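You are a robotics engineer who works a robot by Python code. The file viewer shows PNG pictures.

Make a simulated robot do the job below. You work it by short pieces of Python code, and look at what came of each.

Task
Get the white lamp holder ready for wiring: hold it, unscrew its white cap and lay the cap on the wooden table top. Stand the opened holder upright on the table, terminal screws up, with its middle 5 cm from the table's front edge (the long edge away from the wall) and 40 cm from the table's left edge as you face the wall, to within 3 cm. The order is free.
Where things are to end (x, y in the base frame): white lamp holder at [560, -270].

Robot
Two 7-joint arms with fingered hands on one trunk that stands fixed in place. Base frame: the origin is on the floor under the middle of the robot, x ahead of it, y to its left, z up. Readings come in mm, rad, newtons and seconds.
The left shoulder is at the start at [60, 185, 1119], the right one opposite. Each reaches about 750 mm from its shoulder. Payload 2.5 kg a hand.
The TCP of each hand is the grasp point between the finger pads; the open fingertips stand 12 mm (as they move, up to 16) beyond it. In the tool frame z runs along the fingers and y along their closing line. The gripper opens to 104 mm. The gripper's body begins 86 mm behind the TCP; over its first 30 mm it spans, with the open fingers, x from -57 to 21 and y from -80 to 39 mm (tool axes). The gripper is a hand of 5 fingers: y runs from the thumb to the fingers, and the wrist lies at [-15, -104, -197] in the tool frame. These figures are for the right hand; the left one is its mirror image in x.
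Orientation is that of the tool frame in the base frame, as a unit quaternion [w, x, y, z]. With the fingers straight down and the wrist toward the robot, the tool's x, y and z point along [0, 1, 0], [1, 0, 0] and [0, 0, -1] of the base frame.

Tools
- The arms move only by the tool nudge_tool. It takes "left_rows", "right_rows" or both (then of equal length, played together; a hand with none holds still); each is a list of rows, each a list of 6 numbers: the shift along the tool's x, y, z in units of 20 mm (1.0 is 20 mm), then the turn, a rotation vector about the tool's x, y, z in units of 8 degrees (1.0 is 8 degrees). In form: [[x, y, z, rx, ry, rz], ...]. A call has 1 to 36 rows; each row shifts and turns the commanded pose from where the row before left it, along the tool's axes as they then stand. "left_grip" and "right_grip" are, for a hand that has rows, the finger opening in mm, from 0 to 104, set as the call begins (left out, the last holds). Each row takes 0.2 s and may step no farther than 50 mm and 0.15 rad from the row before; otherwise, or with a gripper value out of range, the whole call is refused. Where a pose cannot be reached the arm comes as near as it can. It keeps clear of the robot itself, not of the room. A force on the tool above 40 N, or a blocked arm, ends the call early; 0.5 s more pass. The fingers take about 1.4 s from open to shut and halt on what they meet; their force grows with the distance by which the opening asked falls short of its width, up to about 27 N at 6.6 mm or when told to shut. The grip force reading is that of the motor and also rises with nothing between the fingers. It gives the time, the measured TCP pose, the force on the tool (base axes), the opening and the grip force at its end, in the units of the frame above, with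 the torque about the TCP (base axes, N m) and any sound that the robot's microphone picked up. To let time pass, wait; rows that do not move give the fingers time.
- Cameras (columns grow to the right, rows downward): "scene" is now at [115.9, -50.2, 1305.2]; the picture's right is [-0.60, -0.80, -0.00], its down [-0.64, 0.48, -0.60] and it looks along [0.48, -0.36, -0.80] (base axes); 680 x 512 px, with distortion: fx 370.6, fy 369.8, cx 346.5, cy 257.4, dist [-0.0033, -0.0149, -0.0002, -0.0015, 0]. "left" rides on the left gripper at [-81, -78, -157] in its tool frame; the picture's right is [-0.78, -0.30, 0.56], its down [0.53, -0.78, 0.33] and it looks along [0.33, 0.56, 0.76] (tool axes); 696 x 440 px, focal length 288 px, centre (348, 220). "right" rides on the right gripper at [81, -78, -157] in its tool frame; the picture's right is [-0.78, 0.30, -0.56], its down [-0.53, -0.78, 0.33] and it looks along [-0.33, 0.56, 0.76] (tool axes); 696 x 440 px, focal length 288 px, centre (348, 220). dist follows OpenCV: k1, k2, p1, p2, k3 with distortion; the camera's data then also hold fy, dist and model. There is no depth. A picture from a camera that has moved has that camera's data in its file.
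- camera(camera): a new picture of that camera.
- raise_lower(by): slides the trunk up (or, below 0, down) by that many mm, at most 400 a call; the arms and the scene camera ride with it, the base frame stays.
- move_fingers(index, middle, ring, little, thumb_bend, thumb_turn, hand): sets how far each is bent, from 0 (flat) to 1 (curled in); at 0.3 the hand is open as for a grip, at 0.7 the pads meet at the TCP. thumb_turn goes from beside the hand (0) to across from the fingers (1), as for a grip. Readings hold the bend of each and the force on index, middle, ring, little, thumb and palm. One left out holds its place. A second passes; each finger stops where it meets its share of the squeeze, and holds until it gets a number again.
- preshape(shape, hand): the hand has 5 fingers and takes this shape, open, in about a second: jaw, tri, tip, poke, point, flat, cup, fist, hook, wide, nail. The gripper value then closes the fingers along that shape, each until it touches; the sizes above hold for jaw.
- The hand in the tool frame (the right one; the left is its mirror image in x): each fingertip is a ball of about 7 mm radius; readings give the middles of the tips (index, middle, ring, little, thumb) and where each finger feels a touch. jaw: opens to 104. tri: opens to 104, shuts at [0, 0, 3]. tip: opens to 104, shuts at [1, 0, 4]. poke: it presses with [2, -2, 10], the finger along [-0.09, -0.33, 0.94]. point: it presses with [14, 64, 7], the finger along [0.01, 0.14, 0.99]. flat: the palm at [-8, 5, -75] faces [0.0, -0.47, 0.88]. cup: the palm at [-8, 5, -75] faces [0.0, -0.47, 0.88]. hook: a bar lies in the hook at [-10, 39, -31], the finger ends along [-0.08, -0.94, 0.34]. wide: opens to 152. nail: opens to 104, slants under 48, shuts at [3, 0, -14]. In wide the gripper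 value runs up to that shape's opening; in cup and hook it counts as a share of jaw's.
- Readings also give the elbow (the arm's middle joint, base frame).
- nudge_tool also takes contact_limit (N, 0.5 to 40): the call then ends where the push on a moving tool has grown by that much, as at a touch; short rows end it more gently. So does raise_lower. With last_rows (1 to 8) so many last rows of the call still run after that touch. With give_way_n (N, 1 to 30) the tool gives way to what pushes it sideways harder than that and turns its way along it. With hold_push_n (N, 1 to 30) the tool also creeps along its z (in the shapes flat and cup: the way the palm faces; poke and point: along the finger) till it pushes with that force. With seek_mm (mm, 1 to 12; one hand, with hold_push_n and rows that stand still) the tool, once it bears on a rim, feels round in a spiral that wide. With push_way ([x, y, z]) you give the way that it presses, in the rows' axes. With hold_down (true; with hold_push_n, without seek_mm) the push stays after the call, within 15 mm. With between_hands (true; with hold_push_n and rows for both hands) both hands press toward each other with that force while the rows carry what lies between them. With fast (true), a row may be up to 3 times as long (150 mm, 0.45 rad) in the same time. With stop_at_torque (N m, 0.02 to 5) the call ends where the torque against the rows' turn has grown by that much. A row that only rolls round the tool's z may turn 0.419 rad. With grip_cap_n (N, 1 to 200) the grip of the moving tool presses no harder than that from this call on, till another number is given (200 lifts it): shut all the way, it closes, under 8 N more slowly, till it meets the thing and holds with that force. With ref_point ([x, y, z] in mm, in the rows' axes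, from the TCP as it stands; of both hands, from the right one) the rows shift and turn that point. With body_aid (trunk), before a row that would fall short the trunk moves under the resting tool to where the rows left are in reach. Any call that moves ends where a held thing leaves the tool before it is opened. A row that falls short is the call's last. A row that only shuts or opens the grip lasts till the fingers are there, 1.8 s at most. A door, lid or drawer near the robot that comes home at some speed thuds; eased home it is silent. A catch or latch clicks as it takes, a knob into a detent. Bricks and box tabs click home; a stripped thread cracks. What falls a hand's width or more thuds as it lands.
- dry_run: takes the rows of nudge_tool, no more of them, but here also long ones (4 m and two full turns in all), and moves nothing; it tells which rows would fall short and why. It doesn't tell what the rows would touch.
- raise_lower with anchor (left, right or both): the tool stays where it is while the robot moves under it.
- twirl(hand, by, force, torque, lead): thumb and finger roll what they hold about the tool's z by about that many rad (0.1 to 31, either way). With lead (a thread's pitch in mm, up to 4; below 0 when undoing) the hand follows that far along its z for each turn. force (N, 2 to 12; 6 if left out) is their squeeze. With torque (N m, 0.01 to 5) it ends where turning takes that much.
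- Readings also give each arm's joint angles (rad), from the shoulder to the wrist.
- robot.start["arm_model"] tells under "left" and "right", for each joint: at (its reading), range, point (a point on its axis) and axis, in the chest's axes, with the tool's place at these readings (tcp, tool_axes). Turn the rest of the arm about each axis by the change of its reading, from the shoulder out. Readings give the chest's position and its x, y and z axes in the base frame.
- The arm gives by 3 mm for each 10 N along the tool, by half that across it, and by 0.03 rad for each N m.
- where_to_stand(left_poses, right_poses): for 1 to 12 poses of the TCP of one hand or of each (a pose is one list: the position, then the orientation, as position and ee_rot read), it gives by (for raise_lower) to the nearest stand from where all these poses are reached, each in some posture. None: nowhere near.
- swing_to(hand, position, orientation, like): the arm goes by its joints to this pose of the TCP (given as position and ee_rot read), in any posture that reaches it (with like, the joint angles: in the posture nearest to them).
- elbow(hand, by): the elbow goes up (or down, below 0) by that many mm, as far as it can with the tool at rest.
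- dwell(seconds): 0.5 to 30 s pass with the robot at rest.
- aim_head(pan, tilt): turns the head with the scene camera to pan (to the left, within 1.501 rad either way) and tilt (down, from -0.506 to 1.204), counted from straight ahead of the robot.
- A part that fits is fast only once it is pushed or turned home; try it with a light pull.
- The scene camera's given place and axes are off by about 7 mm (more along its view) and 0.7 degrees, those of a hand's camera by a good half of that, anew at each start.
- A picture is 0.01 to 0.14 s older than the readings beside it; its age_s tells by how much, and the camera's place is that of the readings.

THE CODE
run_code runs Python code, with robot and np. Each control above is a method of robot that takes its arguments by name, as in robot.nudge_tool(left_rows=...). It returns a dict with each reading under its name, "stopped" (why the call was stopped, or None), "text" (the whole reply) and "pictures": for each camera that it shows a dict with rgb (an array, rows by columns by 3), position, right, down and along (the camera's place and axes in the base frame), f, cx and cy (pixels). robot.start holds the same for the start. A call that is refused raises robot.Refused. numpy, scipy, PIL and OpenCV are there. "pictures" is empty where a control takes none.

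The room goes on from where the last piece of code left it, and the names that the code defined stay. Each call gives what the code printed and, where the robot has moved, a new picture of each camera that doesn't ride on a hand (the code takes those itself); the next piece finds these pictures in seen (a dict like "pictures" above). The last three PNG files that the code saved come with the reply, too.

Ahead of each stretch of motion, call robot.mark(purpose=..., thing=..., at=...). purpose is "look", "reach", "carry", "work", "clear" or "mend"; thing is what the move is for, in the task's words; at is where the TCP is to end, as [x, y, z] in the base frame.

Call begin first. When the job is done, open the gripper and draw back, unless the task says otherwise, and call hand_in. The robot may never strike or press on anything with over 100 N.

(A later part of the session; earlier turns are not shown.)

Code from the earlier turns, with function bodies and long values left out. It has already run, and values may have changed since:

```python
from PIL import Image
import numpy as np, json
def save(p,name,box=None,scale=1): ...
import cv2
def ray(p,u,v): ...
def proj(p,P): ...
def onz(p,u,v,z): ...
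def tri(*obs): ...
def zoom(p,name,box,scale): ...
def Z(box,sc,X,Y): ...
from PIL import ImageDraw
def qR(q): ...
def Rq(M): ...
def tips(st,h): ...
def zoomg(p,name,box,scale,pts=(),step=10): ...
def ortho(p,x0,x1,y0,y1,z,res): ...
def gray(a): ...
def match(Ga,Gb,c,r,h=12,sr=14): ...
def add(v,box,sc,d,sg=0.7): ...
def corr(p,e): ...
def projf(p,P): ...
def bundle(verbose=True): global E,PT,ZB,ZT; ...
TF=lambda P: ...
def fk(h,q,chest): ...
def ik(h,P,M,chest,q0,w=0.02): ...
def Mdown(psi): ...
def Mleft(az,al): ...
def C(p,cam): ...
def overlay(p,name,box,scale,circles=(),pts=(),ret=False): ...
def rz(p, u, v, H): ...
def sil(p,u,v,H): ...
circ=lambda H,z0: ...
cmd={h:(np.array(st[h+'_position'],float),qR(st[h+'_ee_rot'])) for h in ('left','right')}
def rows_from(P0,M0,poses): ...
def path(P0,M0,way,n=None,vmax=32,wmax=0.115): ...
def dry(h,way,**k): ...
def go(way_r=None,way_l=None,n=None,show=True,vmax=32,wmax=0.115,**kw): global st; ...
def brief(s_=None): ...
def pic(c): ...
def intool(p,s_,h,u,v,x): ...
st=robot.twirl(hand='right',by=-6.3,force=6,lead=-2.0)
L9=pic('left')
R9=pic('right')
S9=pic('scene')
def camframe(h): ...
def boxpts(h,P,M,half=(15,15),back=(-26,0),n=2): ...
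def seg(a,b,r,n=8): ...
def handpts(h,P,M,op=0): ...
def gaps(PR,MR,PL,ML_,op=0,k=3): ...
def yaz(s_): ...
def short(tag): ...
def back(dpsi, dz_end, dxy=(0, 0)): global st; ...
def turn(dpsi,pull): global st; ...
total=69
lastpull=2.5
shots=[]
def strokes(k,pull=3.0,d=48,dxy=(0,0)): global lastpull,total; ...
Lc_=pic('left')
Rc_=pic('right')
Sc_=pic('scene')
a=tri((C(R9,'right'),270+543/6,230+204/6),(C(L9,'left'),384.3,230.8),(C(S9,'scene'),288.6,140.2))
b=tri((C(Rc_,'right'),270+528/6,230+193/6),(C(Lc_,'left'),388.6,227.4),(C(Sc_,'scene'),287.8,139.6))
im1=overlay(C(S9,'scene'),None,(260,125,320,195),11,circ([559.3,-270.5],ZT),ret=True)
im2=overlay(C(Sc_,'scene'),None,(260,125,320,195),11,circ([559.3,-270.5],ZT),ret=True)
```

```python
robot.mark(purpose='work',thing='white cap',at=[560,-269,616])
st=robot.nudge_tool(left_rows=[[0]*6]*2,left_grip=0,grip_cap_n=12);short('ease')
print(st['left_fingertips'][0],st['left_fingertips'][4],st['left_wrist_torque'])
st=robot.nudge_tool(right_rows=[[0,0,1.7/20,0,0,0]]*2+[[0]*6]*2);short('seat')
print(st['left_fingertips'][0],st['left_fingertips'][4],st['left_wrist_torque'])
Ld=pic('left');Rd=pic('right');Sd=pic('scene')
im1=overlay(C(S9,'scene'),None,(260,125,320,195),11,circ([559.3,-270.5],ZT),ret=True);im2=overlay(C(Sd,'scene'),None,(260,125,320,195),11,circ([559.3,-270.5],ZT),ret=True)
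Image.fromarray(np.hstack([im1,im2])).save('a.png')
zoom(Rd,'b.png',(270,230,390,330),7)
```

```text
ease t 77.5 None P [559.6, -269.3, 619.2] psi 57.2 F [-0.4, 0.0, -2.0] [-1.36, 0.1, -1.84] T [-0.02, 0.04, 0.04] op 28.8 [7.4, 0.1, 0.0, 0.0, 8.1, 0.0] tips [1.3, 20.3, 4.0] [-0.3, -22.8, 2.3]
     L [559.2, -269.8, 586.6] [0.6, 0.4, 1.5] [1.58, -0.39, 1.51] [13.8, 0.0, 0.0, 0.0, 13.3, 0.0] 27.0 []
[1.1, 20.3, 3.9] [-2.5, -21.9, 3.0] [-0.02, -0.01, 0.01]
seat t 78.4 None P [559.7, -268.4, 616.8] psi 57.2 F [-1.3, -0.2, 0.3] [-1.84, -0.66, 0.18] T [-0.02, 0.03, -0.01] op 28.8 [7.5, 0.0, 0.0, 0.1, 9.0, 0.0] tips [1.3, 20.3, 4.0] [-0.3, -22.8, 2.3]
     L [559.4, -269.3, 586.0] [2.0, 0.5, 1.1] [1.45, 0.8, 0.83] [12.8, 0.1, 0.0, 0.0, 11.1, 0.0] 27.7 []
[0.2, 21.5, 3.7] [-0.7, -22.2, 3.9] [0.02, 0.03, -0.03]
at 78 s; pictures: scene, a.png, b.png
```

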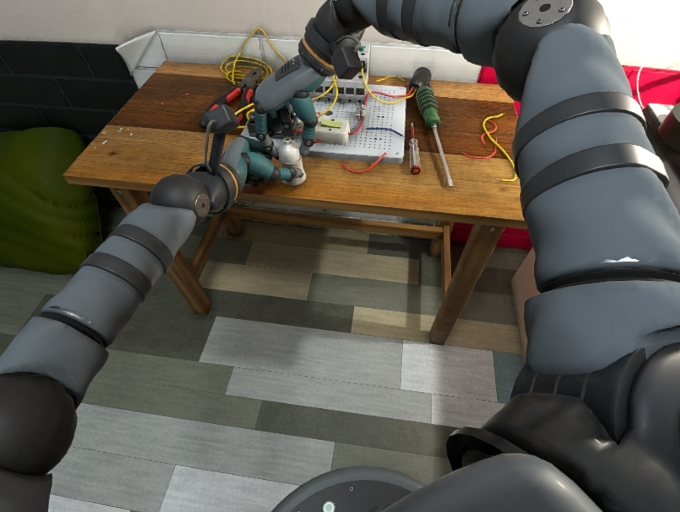

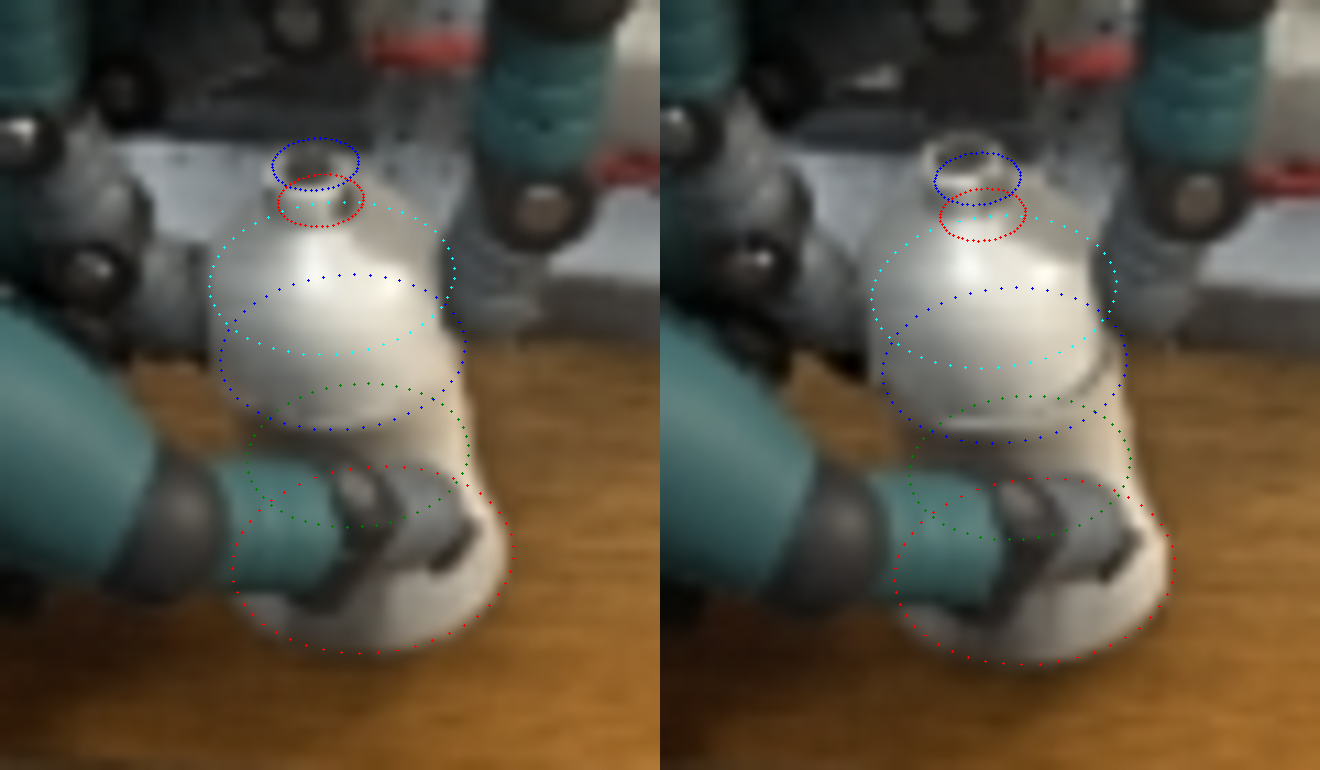

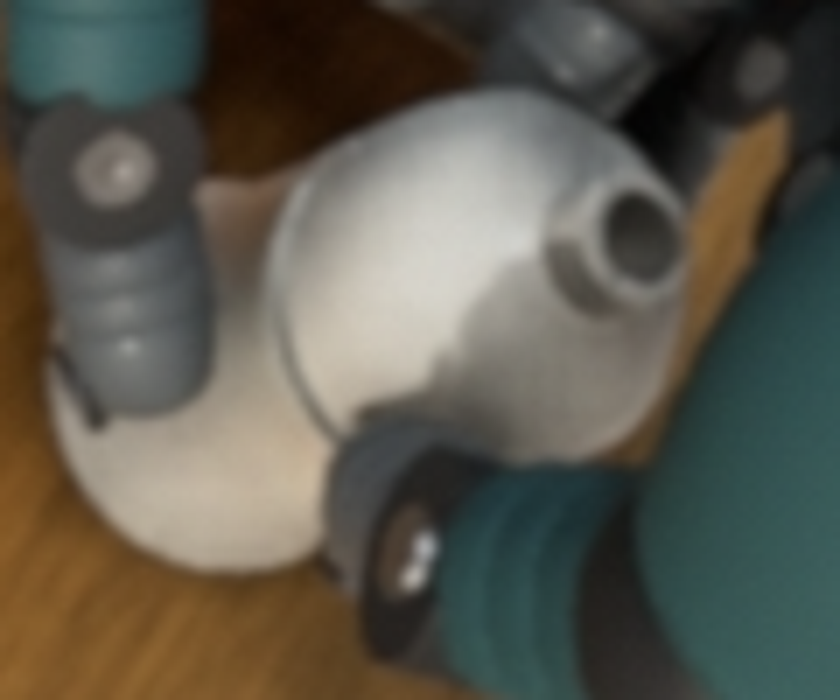

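```python
lastpull=-0.4
def strokes(k,pull=2.5,d=48,dxy=(0,0)):
    global total,lastpull
    for i in range(k):
        back(d,-lastpull+0.3,dxy if i==0 else (0,0))
        if st['stopped'] or max(st['right_finger forces'])>1 or min(st['left_finger forces'][0],st['left_finger forces'][4])<7: return 'check'
        turn(d,pull);lastpull=pull;total+=d
        sig=(st['left_mean force'][2]-st['right_mean force'][2])/2
        lt=st['left_fingertips']
        print('== total',total,'pull',round(sig,2),lt[0],lt[4]);shots.append(pic('right'))
        if st['stopped']: return 'stopped'
        if sig<0.7: return 'free?'
        if abs(lt[0][0]-lt[4][0])>3.5: return 'left shifted'
print(strokes(3,dxy=(0,-0.5)))
Image.fromarray(np.hstack([cv2.resize(p['rgb'][230:330,275:375],None,fx=4.5,fy=4.5,interpolation=cv2.INTER_CUBIC) for p in shots[-3:] if p['rgb'].shape[0]==440])).save('a.png')
zoom(pic('scene'),'b.png',(250,115,330,195),11)
```

```text
back t 81.1 None P [559.2, -268.3, 616.6] psi 9.1 F [0.1, 0.6, 0.5] None T [0.0, 0.01, 0.0] op 39.2 [0.0, 0.0, 0.0, 0.0, 0.0, 0.0] tips [0.0, 26.7, 4.4] [1.0, -27.9, 3.7]
     L [559.2, -269.6, 586.0] [0.7, 0.3, 0.3] None [12.2, 0.1, 0.0, 0.1, 12.1, 0.0] 27.7 []
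grip t 82.4 None P [559.3, -268.4, 616.6] psi 9.1 F [-0.3, 0.2, -0.3] [0.11, 0.09, 0.06] T [-0.01, 0.0, 0.0] op 28.4 [8.6, 0.1, 0.1, 0.0, 8.3, 0.0] tips [1.4, 21.6, 3.9] [-0.2, -22.6, 3.4]
     L [559.4, -267.5, 586.4] [-0.5, 0.9, -0.5] [-0.05, 0.11, 0.31] [11.9, 0.0, 0.1, 0.0, 12.0, 0.0] 27.7 []
turn t 84.2 None P [559.4, -270.3, 617.9] psi 57.1 F [-0.5, 1.0, -2.3] [-0.69, 0.54, -1.67] T [-0.02, -0.01, 0.03] op 27.7 [8.0, 0.0, 0.1, 0.1, 8.4, 0.0] tips [1.4, 21.6, 3.9] [-0.2, -22.6, 3.4]
     L [559.8, -267.3, 586.9] [-0.3, 0.2, 1.7] [0.44, -0.19, 1.75] [12.4, 0.0, 0.0, 0.0, 11.6, 0.0] 26.8 []
== total 453 pull 1.71 [0.2, 21.5, 3.7] [0.2, -22.1, 2.8]
back t 86.9 None P [559.8, -268.7, 617.2] psi 8.8 F [-0.8, 0.4, 0.3] None T [0.04, 0.01, -0.01] op 39.7 [0.0, 0.0, 0.1, 0.1, 0.1, 0.1] tips [-0.2, 27.1, 3.7] [0.1, -28.4, 3.4]
     L [559.6, -267.2, 586.3] [-0.4, 0.5, 0.0] None [11.7, 0.0, 0.0, 0.0, 11.8, 0.0] 26.9 []
grip t 88.2 None P [559.9, -268.7, 617.3] psi 8.9 F [0.1, -0.4, -0.5] [-0.07, -0.09, 0.26] T [0.01, 0.0, 0.0] op 29.2 [8.2, 0.1, 0.0, 0.0, 8.1, 0.0] tips [0.0, 21.6, 4.0] [0.2, -21.9, 3.4]
     L [559.5, -267.3, 586.1] [-0.4, 0.1, 0.3] [-0.31, 0.14, -0.15] [11.8, 0.0, 0.1, 0.0, 11.9, 0.1] 28.2 []
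turn t 89.9 None P [559.7, -269.8, 619.5] psi 57.1 F [-1.0, -0.8, -1.1] [-0.76, -0.65, -0.52] T [-0.04, 0.02, -0.04] op 29.1 [7.6, 0.0, 0.0, 0.0, 8.4, 0.0] tips [0.6, 20.5, 4.1] [-0.5, -23.4, 2.5]
     L [560.9, -269.6, 586.2] [0.8, 0.8, 1.2] [1.1, 0.71, 0.26] [12.5, 0.1, 0.0, 0.1, 12.0, 0.0] 28.6 []
== total 501 pull 0.39 [-1.5, 20.8, 4.0] [-0.4, -22.0, 3.1]
free?
at 90 s; pictures: scene, a.png, b.png
```

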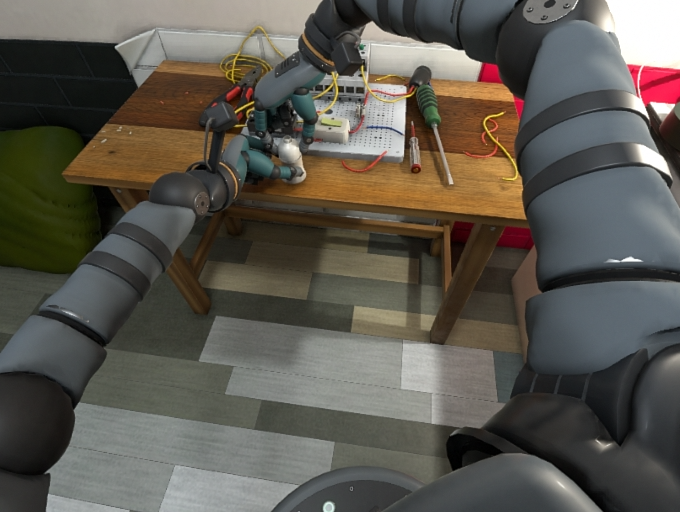

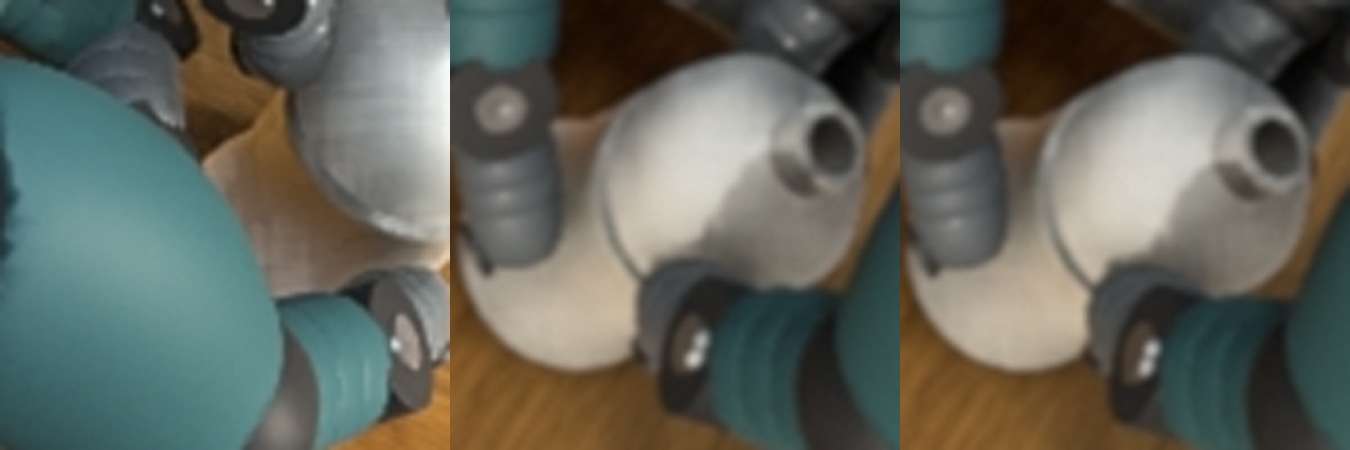

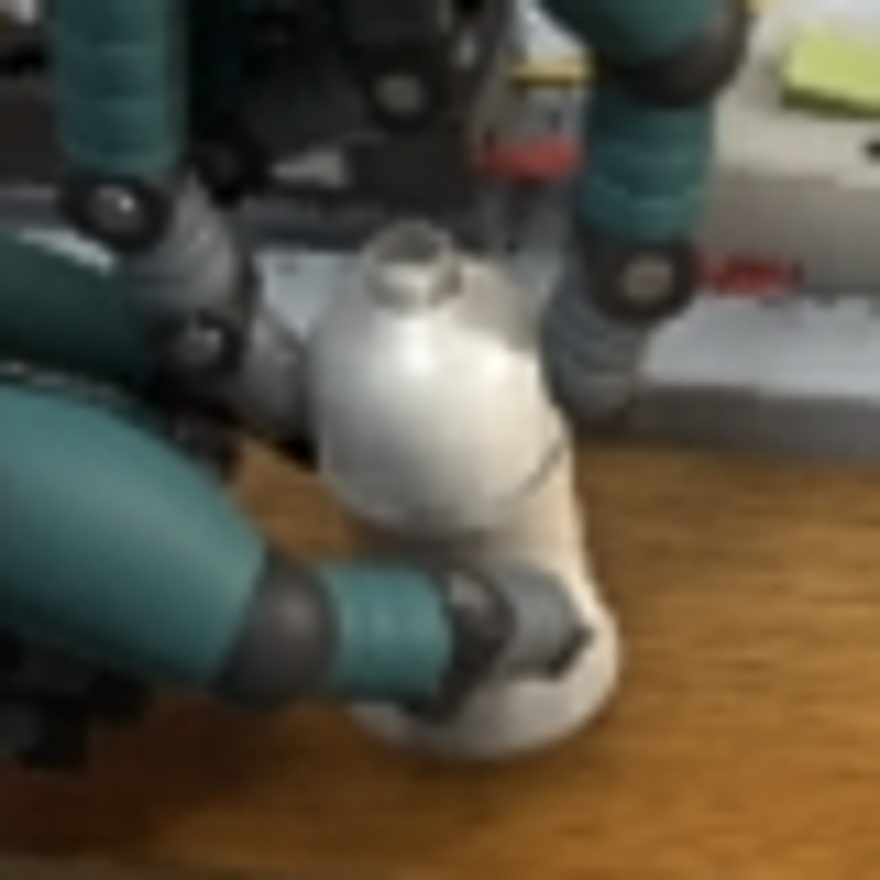

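```python
rows=[[0,0,-1.5/20,0,0,0]]*5
print(robot.dry_run(right_rows=rows)['text'].split('\n')[0])
robot.mark(purpose='work',thing='white cap',at=[560,-270,627])
zb=st['right_position'][2]
st=robot.nudge_tool(right_rows=rows,contact_limit=2.5);short('lift')
print(st['left_fingertips'][0],st['left_fingertips'][4])
Le=pic('left');Re=pic('right');Se=pic('scene')
zoom(Se,'a.png',(250,115,330,195),11);zoom(Re,'b.png',(270,230,390,330),7)
```

```text
every row is in reach
lift t 91.1 stopped in row 3 (right hand): the force on the tool changed by as much as was asked; the commanded pose now lies on the row's line, as far along as the tool got P [559.3, -268.6, 619.8] psi 56.9 F [0.4, -1.5, -0.6] None T [-0.02, -0.02, 0.01] op 29.2 [7.5, 0.1, 0.0, 0.0, 8.0, 0.0] tips [-0.4, 21.4, 3.9] [-0.5, -23.4, 2.5]
     L [560.1, -267.9, 588.5] [-0.7, 0.7, 1.8] None [11.7, 0.1, 0.0, 0.1, 12.4, 0.0] 28.6 []
[-1.0, 19.3, 3.7] [-0.4, -22.0, 3.1]
at 91 s; pictures: scene, a.png, b.png
```

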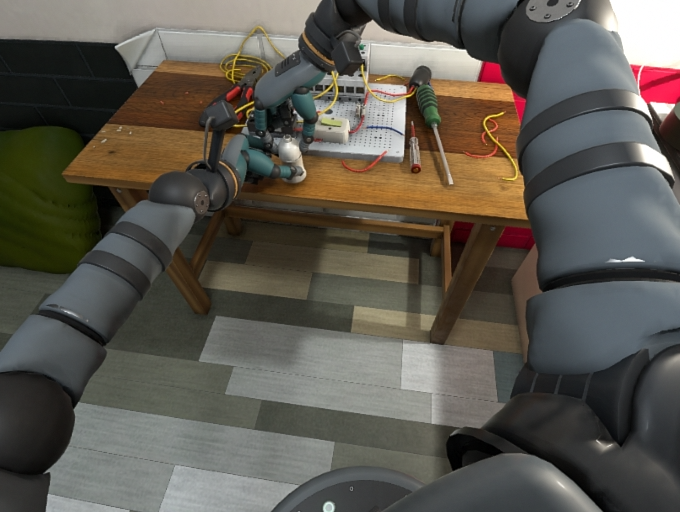

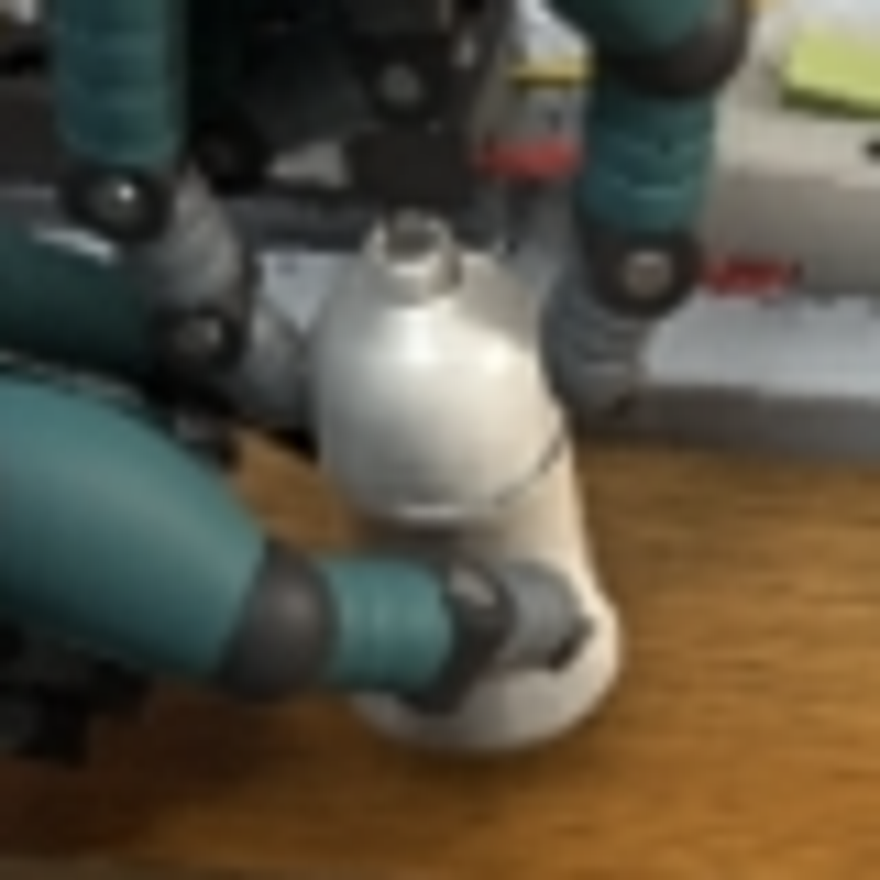

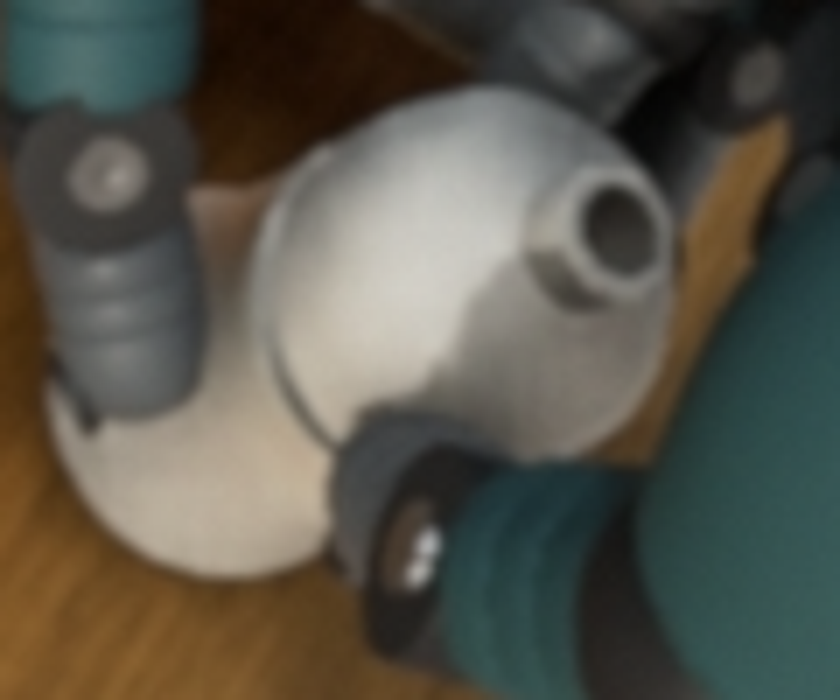

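```python
lastpull=3.6
def strokes(k,pull=3.2,d=48,dxy=(0,0)):
    global total,lastpull
    for i in range(k):
        back(d,-lastpull+0.2,dxy if i==0 else (0,0))
        if st['stopped'] or max(st['right_finger forces'])>1 or min(st['left_finger forces'][0],st['left_finger forces'][4])<7: return 'check'
        turn(d,pull);lastpull=pull;total+=d
        sig=(st['left_mean force'][2]-st['right_mean force'][2])/2
        lt=st['left_fingertips']
        print('== total',total,'pull',round(sig,2),lt[0],lt[4]);shots.append(pic('right'))
        if st['stopped']: return 'stopped'
        if sig<0.6: return 'free?'
        if abs(lt[0][0]-lt[4][0])>3.5: return 'left shifted'
robot.mark(purpose='work',thing='white cap',at=[560,-269,620])
print(strokes(3))
Image.fromarray(np.hstack([cv2.resize(p['rgb'][230:330,275:375],None,fx=4.5,fy=4.5,interpolation=cv2.INTER_CUBIC) for p in shots[-3:]])).save('a.png')
zoom(pic('scene'),'b.png',(250,115,330,195),11)
```

```text
back t 93.7 None P [558.4, -267.8, 617.4] psi 9.2 F [-0.3, -0.5, 0.4] None T [0.03, -0.01, 0.0] op 40.3 [0.1, 0.0, 0.0, 0.1, 0.1, 0.1] tips [0.3, 27.2, 4.2] [-0.7, -28.0, 3.9]
     L [560.1, -267.8, 588.0] [-1.0, 1.2, 0.0] None [11.9, 0.0, 0.0, 0.1, 11.9, 0.0] 28.6 []
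grip t 95.0 None P [558.3, -268.0, 617.0] psi 9.2 F [1.3, 0.0, 0.0] [0.49, 0.1, 0.18] T [0.02, 0.0, 0.0] op 30.7 [7.9, 0.0, 0.0, 0.2, 7.5, 0.0] tips [0.6, 20.8, 4.3] [0.5, -23.1, 3.5]
     L [559.8, -268.2, 588.2] [-0.9, -0.2, -0.1] [-0.23, -0.08, -0.28] [11.9, 0.1, 0.1, 0.1, 12.2, 0.0] 28.6 []
turn t 96.8 None P [559.8, -269.7, 620.8] psi 57.0 F [-1.3, -1.0, -1.3] [-0.16, 0.33, -0.12] T [0.01, -0.02, 0.04] op 29.0 [8.3, 0.0, 0.1, 0.0, 8.6, 0.0] tips [1.3, 21.0, 4.1] [0.5, -23.1, 3.5]
     L [558.2, -268.7, 587.9] [0.6, 0.7, -1.2] [-0.12, 0.02, -0.37] [11.9, 0.1, 0.0, 0.0, 11.7, 0.0] 28.2 []
== total 549 pull -0.12 [0.7, 20.6, 3.9] [-0.4, -22.0, 3.1]
free?
at 97 s; pictures: scene, a.png, b.png
```

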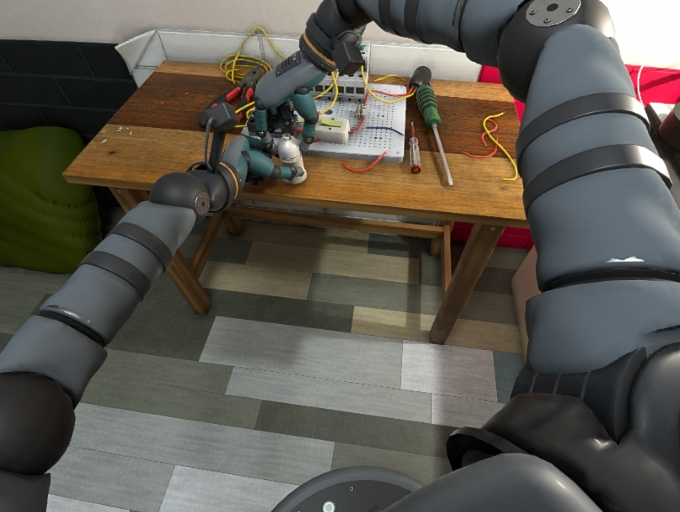

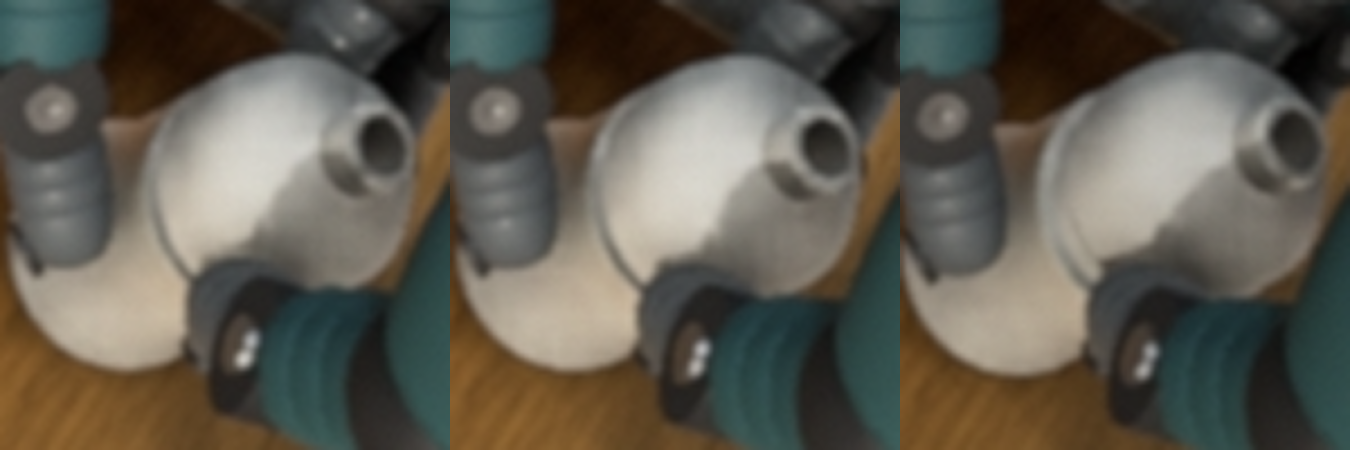

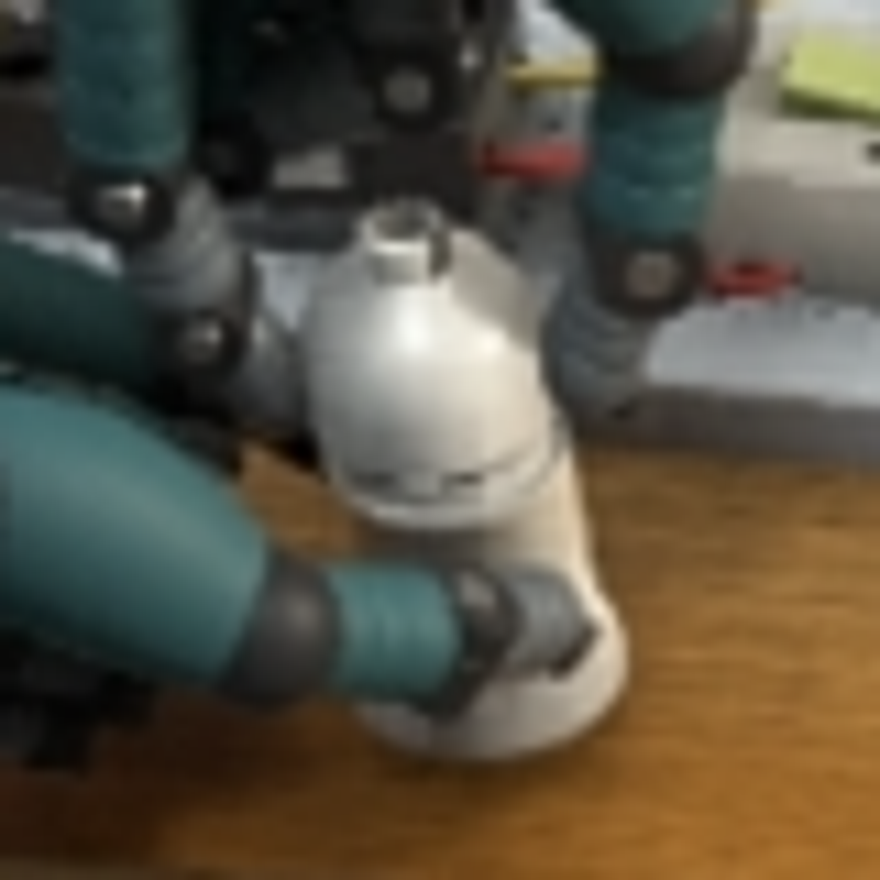

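```python
robot.mark(purpose='work',thing='white cap',at=[560,-270,643])
rows=[[0,0,-3.7/20,0,0,0]]*6
print(robot.dry_run(right_rows=rows)['text'].split('\n')[0])
st=robot.nudge_tool(right_rows=rows,contact_limit=3.0);short('lift')
Lf=pic('left');Rf=pic('right');Sf=pic('scene');stf=st
zoom(Sf,'a.png',(250,105,330,195),11);zoom(Lf,'b.png',(290,150,450,330),6)
FL=PT['FL'];FR=PT['FR'];ea=(FR-FL);ea[2]=0;ea/=np.linalg.norm(ea);eb=np.array([-ea[1],ea[0],0])
TB=lambda a,b,z=0:np.array([FL[0],FL[1],z])+a*ea+b*eb
def torth(p,a0,a1,b0,b1,z,res=0.4):
    A,B=np.meshgrid(np.arange(a0,a1,res),np.arange(b1,b0,-res))
    P=np.array([FL[0],FL[1],z])+A[...,None]*ea+B[...,None]*eb
    d=P-p['position'];c=np.stack([d@p['right'],d@p['down'],d@p['along']],-1);x=c[...,0]/c[...,2];y=c[...,1]/c[...,2]
    if 'dist' in p:
        k1,k2,p1,p2,k3=p['dist'];r2=x*x+y*y;g=1+k1*r2+k2*r2*r2
        x,y=x*g+2*p1*x*y+p2*(r2+2*x*x),y*g+p1*(r2+2*y*y)+2*p2*x*y
    im=Image.fromarray(cv2.remap(p['rgb'],(x*p['f']+p['cx']-.5).astype(np.float32),(y*p.get('fy',p['f'])+p['cy']-.5).astype(np.float32),cv2.INTER_CUBIC))
    dr=ImageDraw.Draw(im)
    for a in range(int(np.ceil(a0/50))*50,int(a1),50):
        for b in range(int(np.ceil(b0/50))*50,int(b1),50):
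            X,Y=(a-a0)/res,(b1-b)/res;dr.ellipse([X-2,Y-2,X+2,Y+2],fill='cyan');dr.text((X+3,Y),f'{a},{b}',fill='cyan')
    return im
torth(C(Sf,'scene'),330,810,-20,200,ZT).save('c.png')
```

```text
every row is in reach
lift t 98.4 None P [559.9, -268.6, 642.6] psi 56.9 F [-0.3, 0.3, 0.4] None T [0.02, -0.01, 0.0] op 29.0 [8.3, 0.1, 0.1, 0.0, 8.5, 0.1] tips [1.3, 21.0, 4.1] [0.5, -23.1, 3.5]
     L [558.3, -268.7, 588.1] [-0.7, 0.5, 0.4] None [11.8, 0.0, 0.0, 0.0, 11.7, 0.0] 28.4 []
at 98 s; pictures: scene, a.png, b.png, c.png
```

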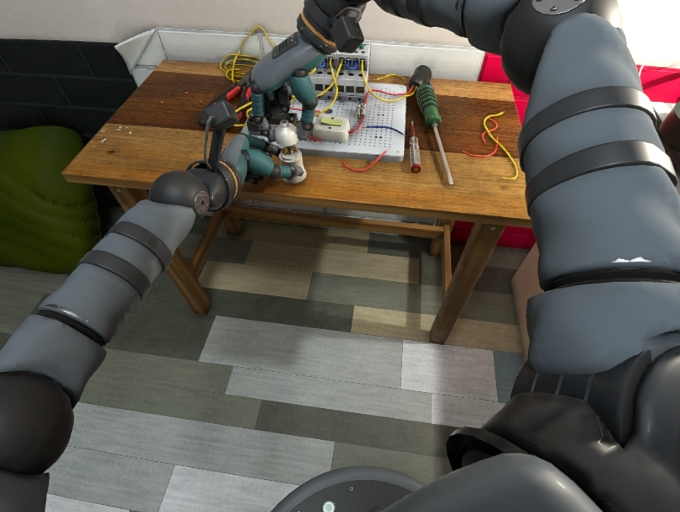

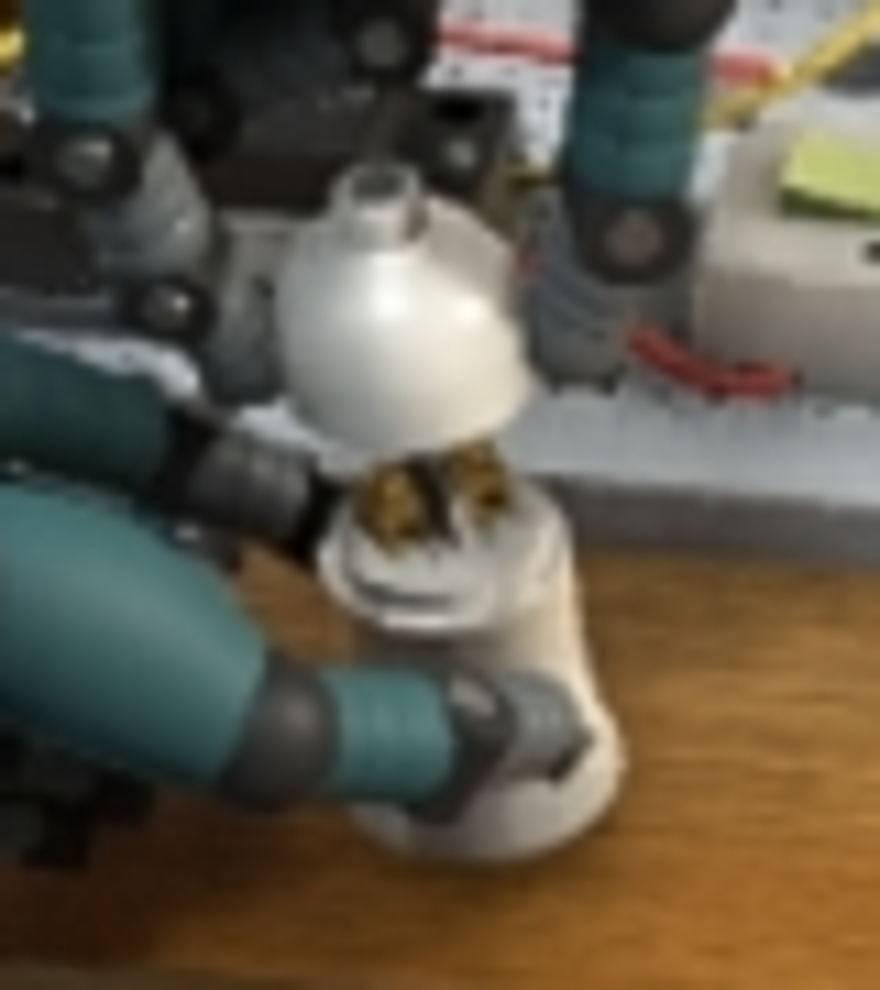

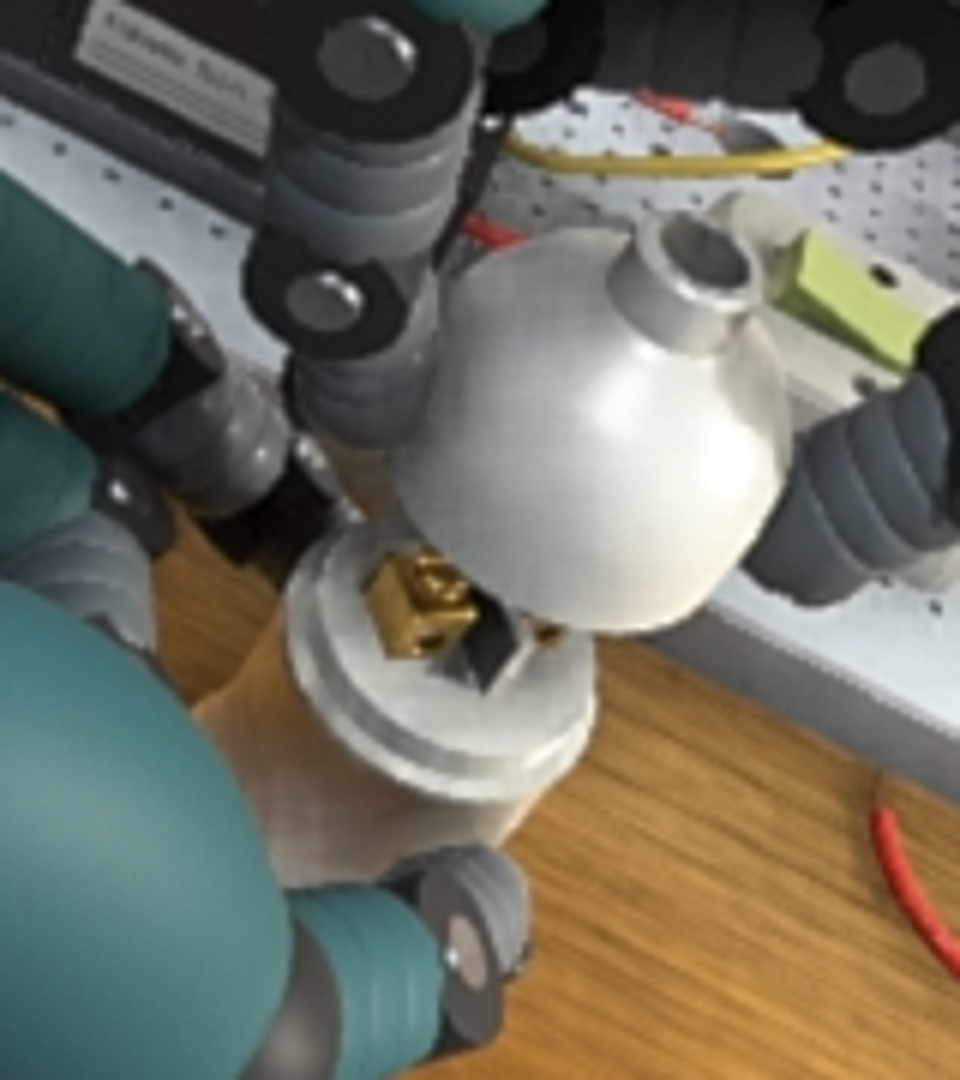

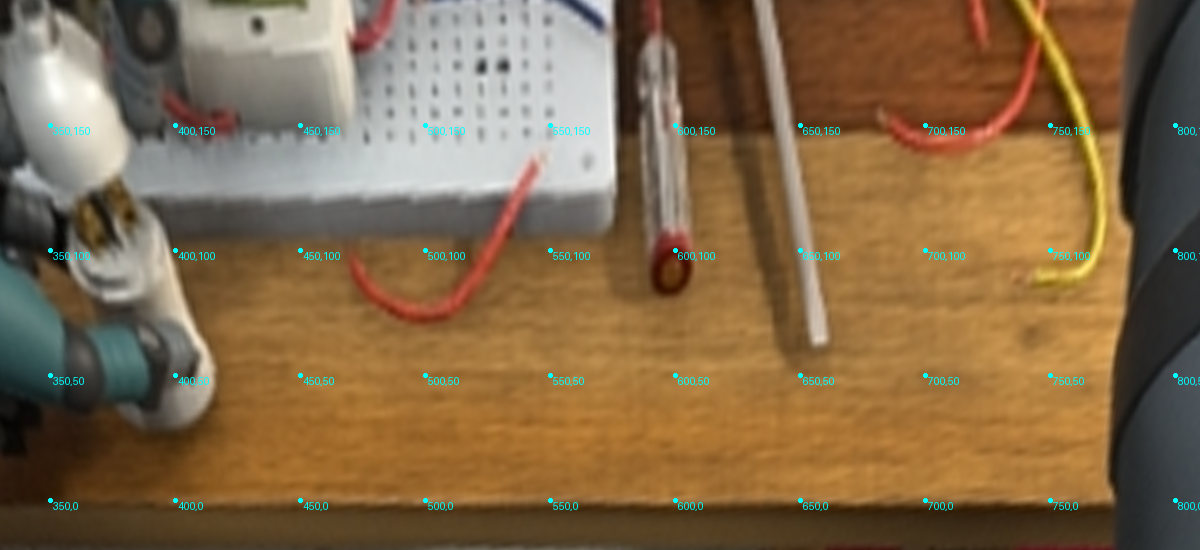

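```python
cmd['right']=(np.array(st['right_position'],float),qR(st['right_ee_rot']))
cmd['left']=(np.array(st['left_position'],float),qR(st['left_ee_rot']))
CP=TB(553,47);print(CP)
wr=[(TB(440,48,646),Mdown(52)),(TB(540,47,615),Mdown(42)),(CP+[0,0,583],Mdown(40))]
wl=[(cmd['left'][0]+[0,0,-1.6],cmd['left'][1])]
r=dry('right',wr+[(CP+[0,0,570],Mdown(40))]);print(r['text'])
if r['text'].startswith('every row'):
    robot.mark(purpose='carry',thing='white cap',at=[float(CP[0]),float(CP[1]),574])
    go(wr,wl,n=10)
    Lg=pic('left');Rg=pic('right');Sg=pic('scene')
    Pr=np.array(st['right_position'])
    overlay(C(Sg,'scene'),'a.png',(330,120,440,215),10,[([Pr[0],Pr[1],Pr[2]-12.2],17.5,'blue'),([Pr[0],Pr[1],ZT],17.5,'red')],tips(st,'right'))
    overlay(C(Rg,'right'),'b.png',(240,170,440,370),5,[([Pr[0],Pr[1],Pr[2]-12.2],17.5,'blue'),([Pr[0],Pr[1],ZT],17.5,'red')],tips(st,'right'))
    save(Lg,'c.png',None,2)
```

```text
[ 446.669 -381.994    0.   ]
every row is in reach
right fingertips at the last pose, as now bent (base frame): [[462.0, -368.0, 566.0], [449.0, -390.0, 628.0], [458.0, -405.0, 635.0], [466.0, -414.0, 640.0], [429.0, -397.0, 567.0]]
t 100.7 stopped None {}
right [446.7, -384.1, 582.2] z [-0.002  0.001 -1.   ] yaz 40.1 F [-1.1, 0.1, -0.8] T [-0.04, -0.02, 0.01] open 29.0 gf 9.4 [8.3, 0.1, 0.1, 0.0, 8.4, 0.1]
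   tips [1.3, 21.0, 4.1] [0.5, -23.1, 3.5] q [-0.744, 1.796, 0.576, 1.466, 2.244, -0.939, -0.878] elbow [121.3, -444.7, 818.2]
left [559.3, -267.7, 586.1] z [-0.105 -0.84  -0.533] yaz -7.0 F [0.0, 0.0, -0.3] T [-0.02, -0.01, -0.01] open 28.7 gf 11.9 [11.8, 0.0, 0.0, 0.1, 11.8, 0.0]
   tips [0.7, 20.6, 3.9] [-0.7, -21.7, 2.8] q [1.272, -0.185, -1.412, 0.775, 1.26, -0.375, 1.159] elbow [310.4, 113.3, 703.3]
at 101 s; pictures: scene, a.png, b.png, c.png
```

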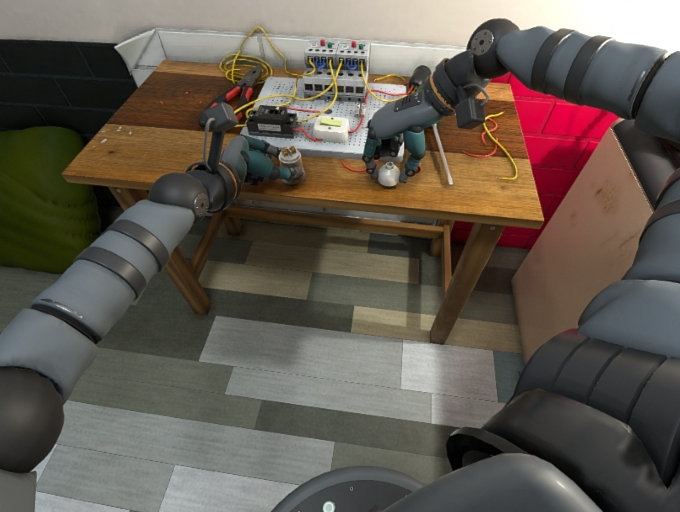

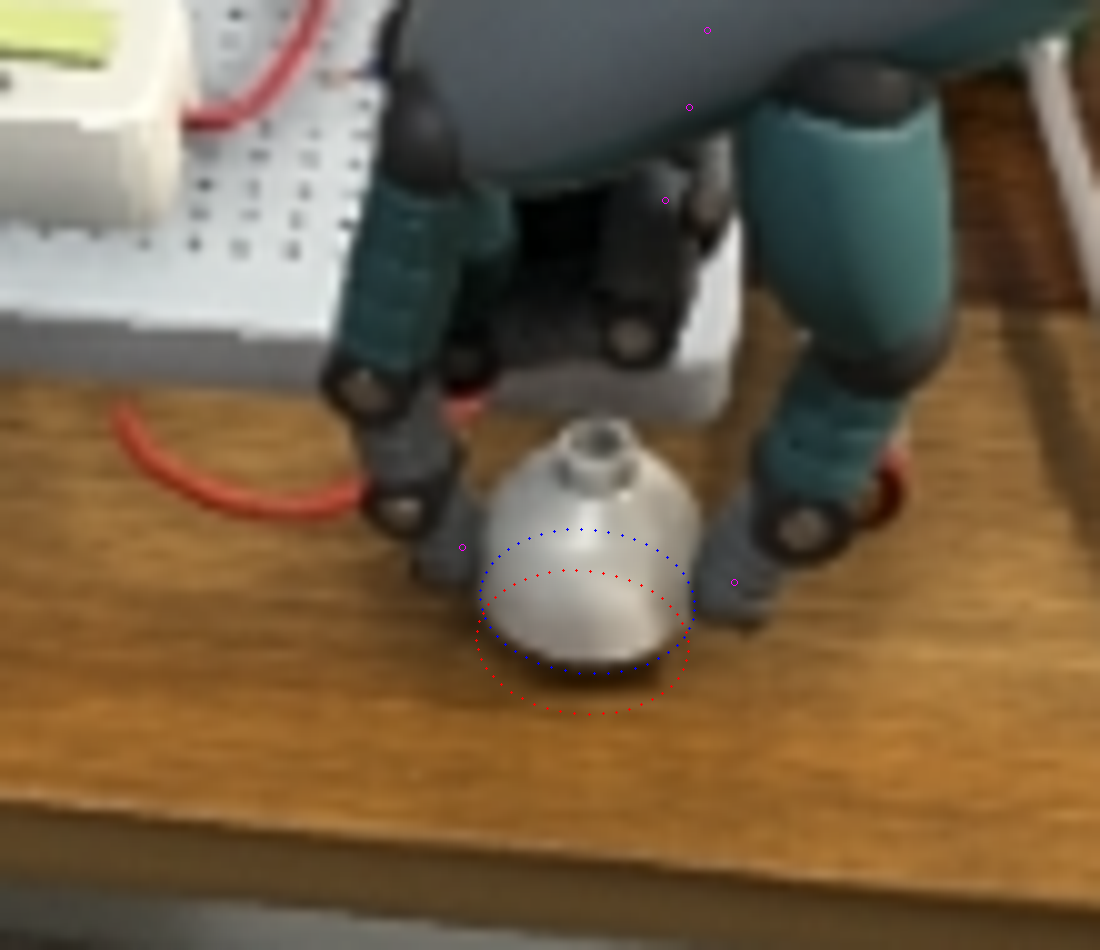

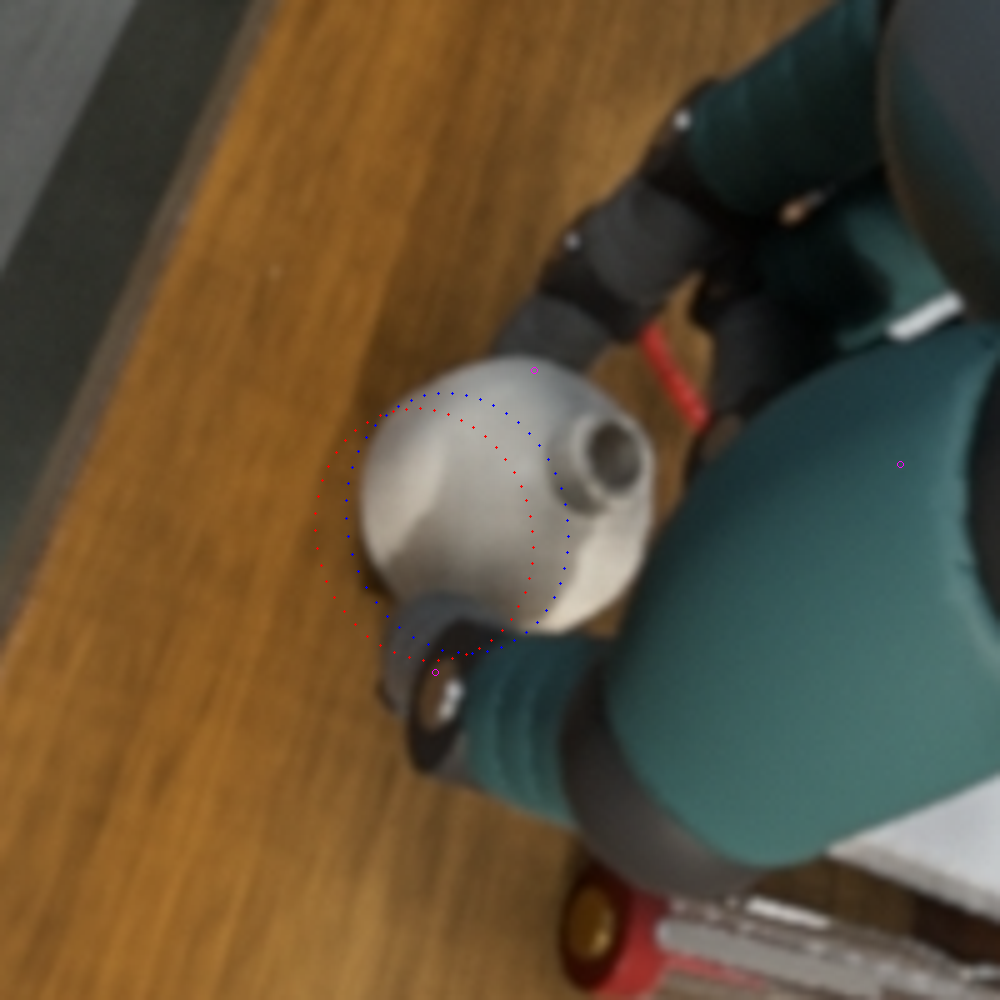

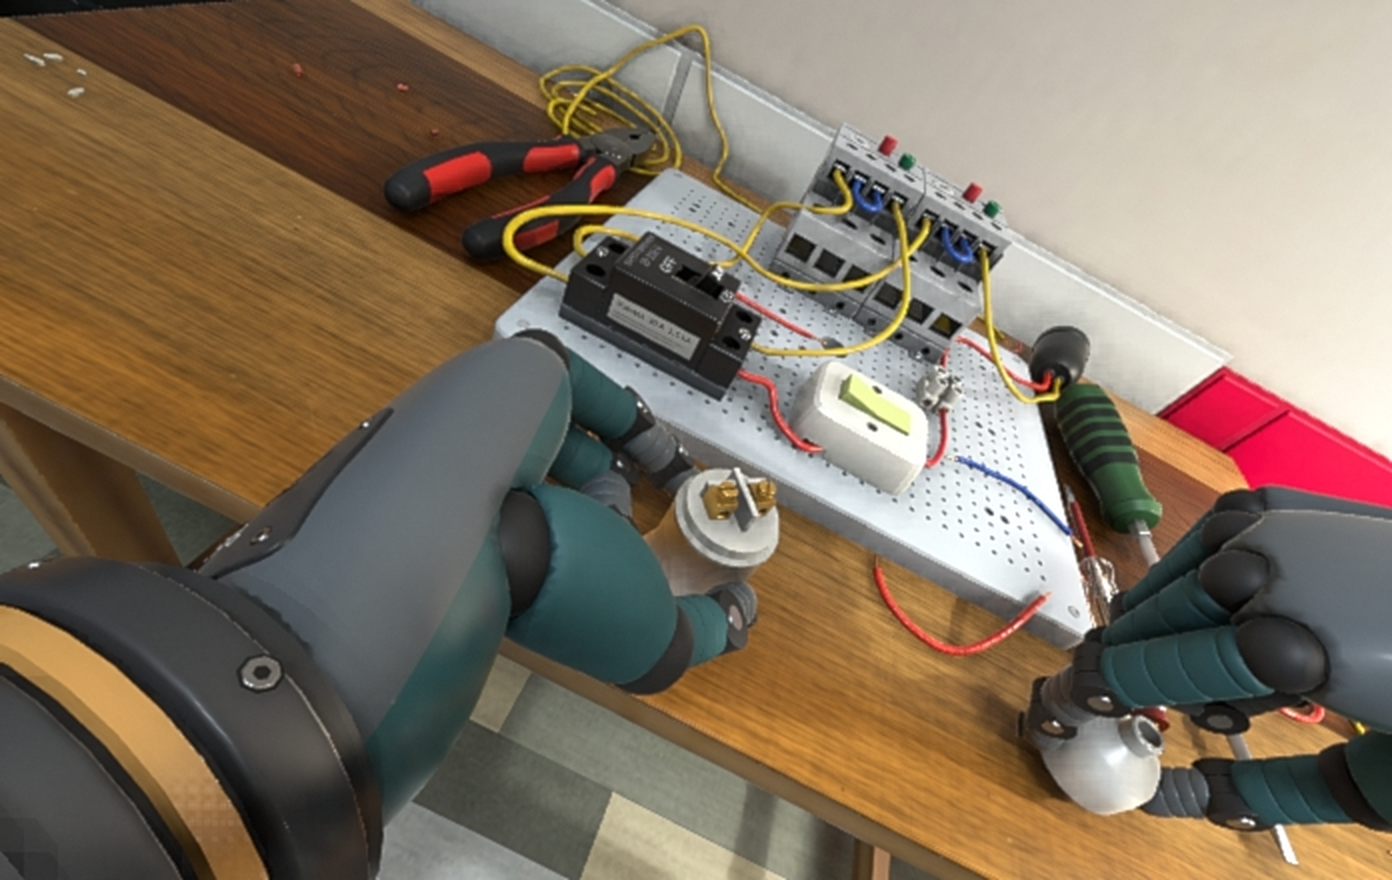

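```python
robot.mark(purpose='carry',thing='white cap',at=[float(CP[0]),float(CP[1]),573])
go([(CP+[0,0,568.5],Mdown(40))],n=7,contact_limit=2.0)
print(st['right_touch'])
Lh=pic('left');Sh=pic('scene')
zoom(Sh,'a.png',(345,140,435,205),11);zoom(Lh,'b.png',(490,320,650,440),6)
```

```text
t 102.5 stopped stopped in row 7 (right hand): the force on the tool changed by as much as was asked; the commanded pose now lies on the row's line, as far along as the tool got {}
right [447.6, -382.6, 571.9] z [ 0.  0. -1.] yaz 40.1 F [0.3, 0.7, 1.7] T [0.01, 0.03, 0.02] open 28.5 gf 8.5 [9.0, 0.1, 0.0, 0.1, 9.0, 0.0]
   tips [-0.2, 19.9, 3.7] [-0.1, -23.4, 3.0] q [-0.771, 1.799, 0.572, 1.466, 2.255, -0.909, -0.897] elbow [122.0, -444.2, 817.8]
left [559.3, -267.7, 586.0] z [-0.105 -0.84  -0.533] yaz -7.0 F [-0.2, -0.4, 0.1] T [-0.02, -0.03, 0.0] open 28.8 gf 12.2 [11.9, 0.0, 0.0, 0.0, 11.9, 0.0]
   tips [0.7, 20.6, 3.9] [-0.7, -21.7, 2.8] q [1.272, -0.187, -1.412, 0.775, 1.26, -0.375, 1.159] elbow [310.4, 113.3, 703.3]
[[-1.3, 15.1, 4.9], None, None, None, [0.3, -17.5, 2.4]]
at 103 s; pictures: scene, a.png, b.png
```

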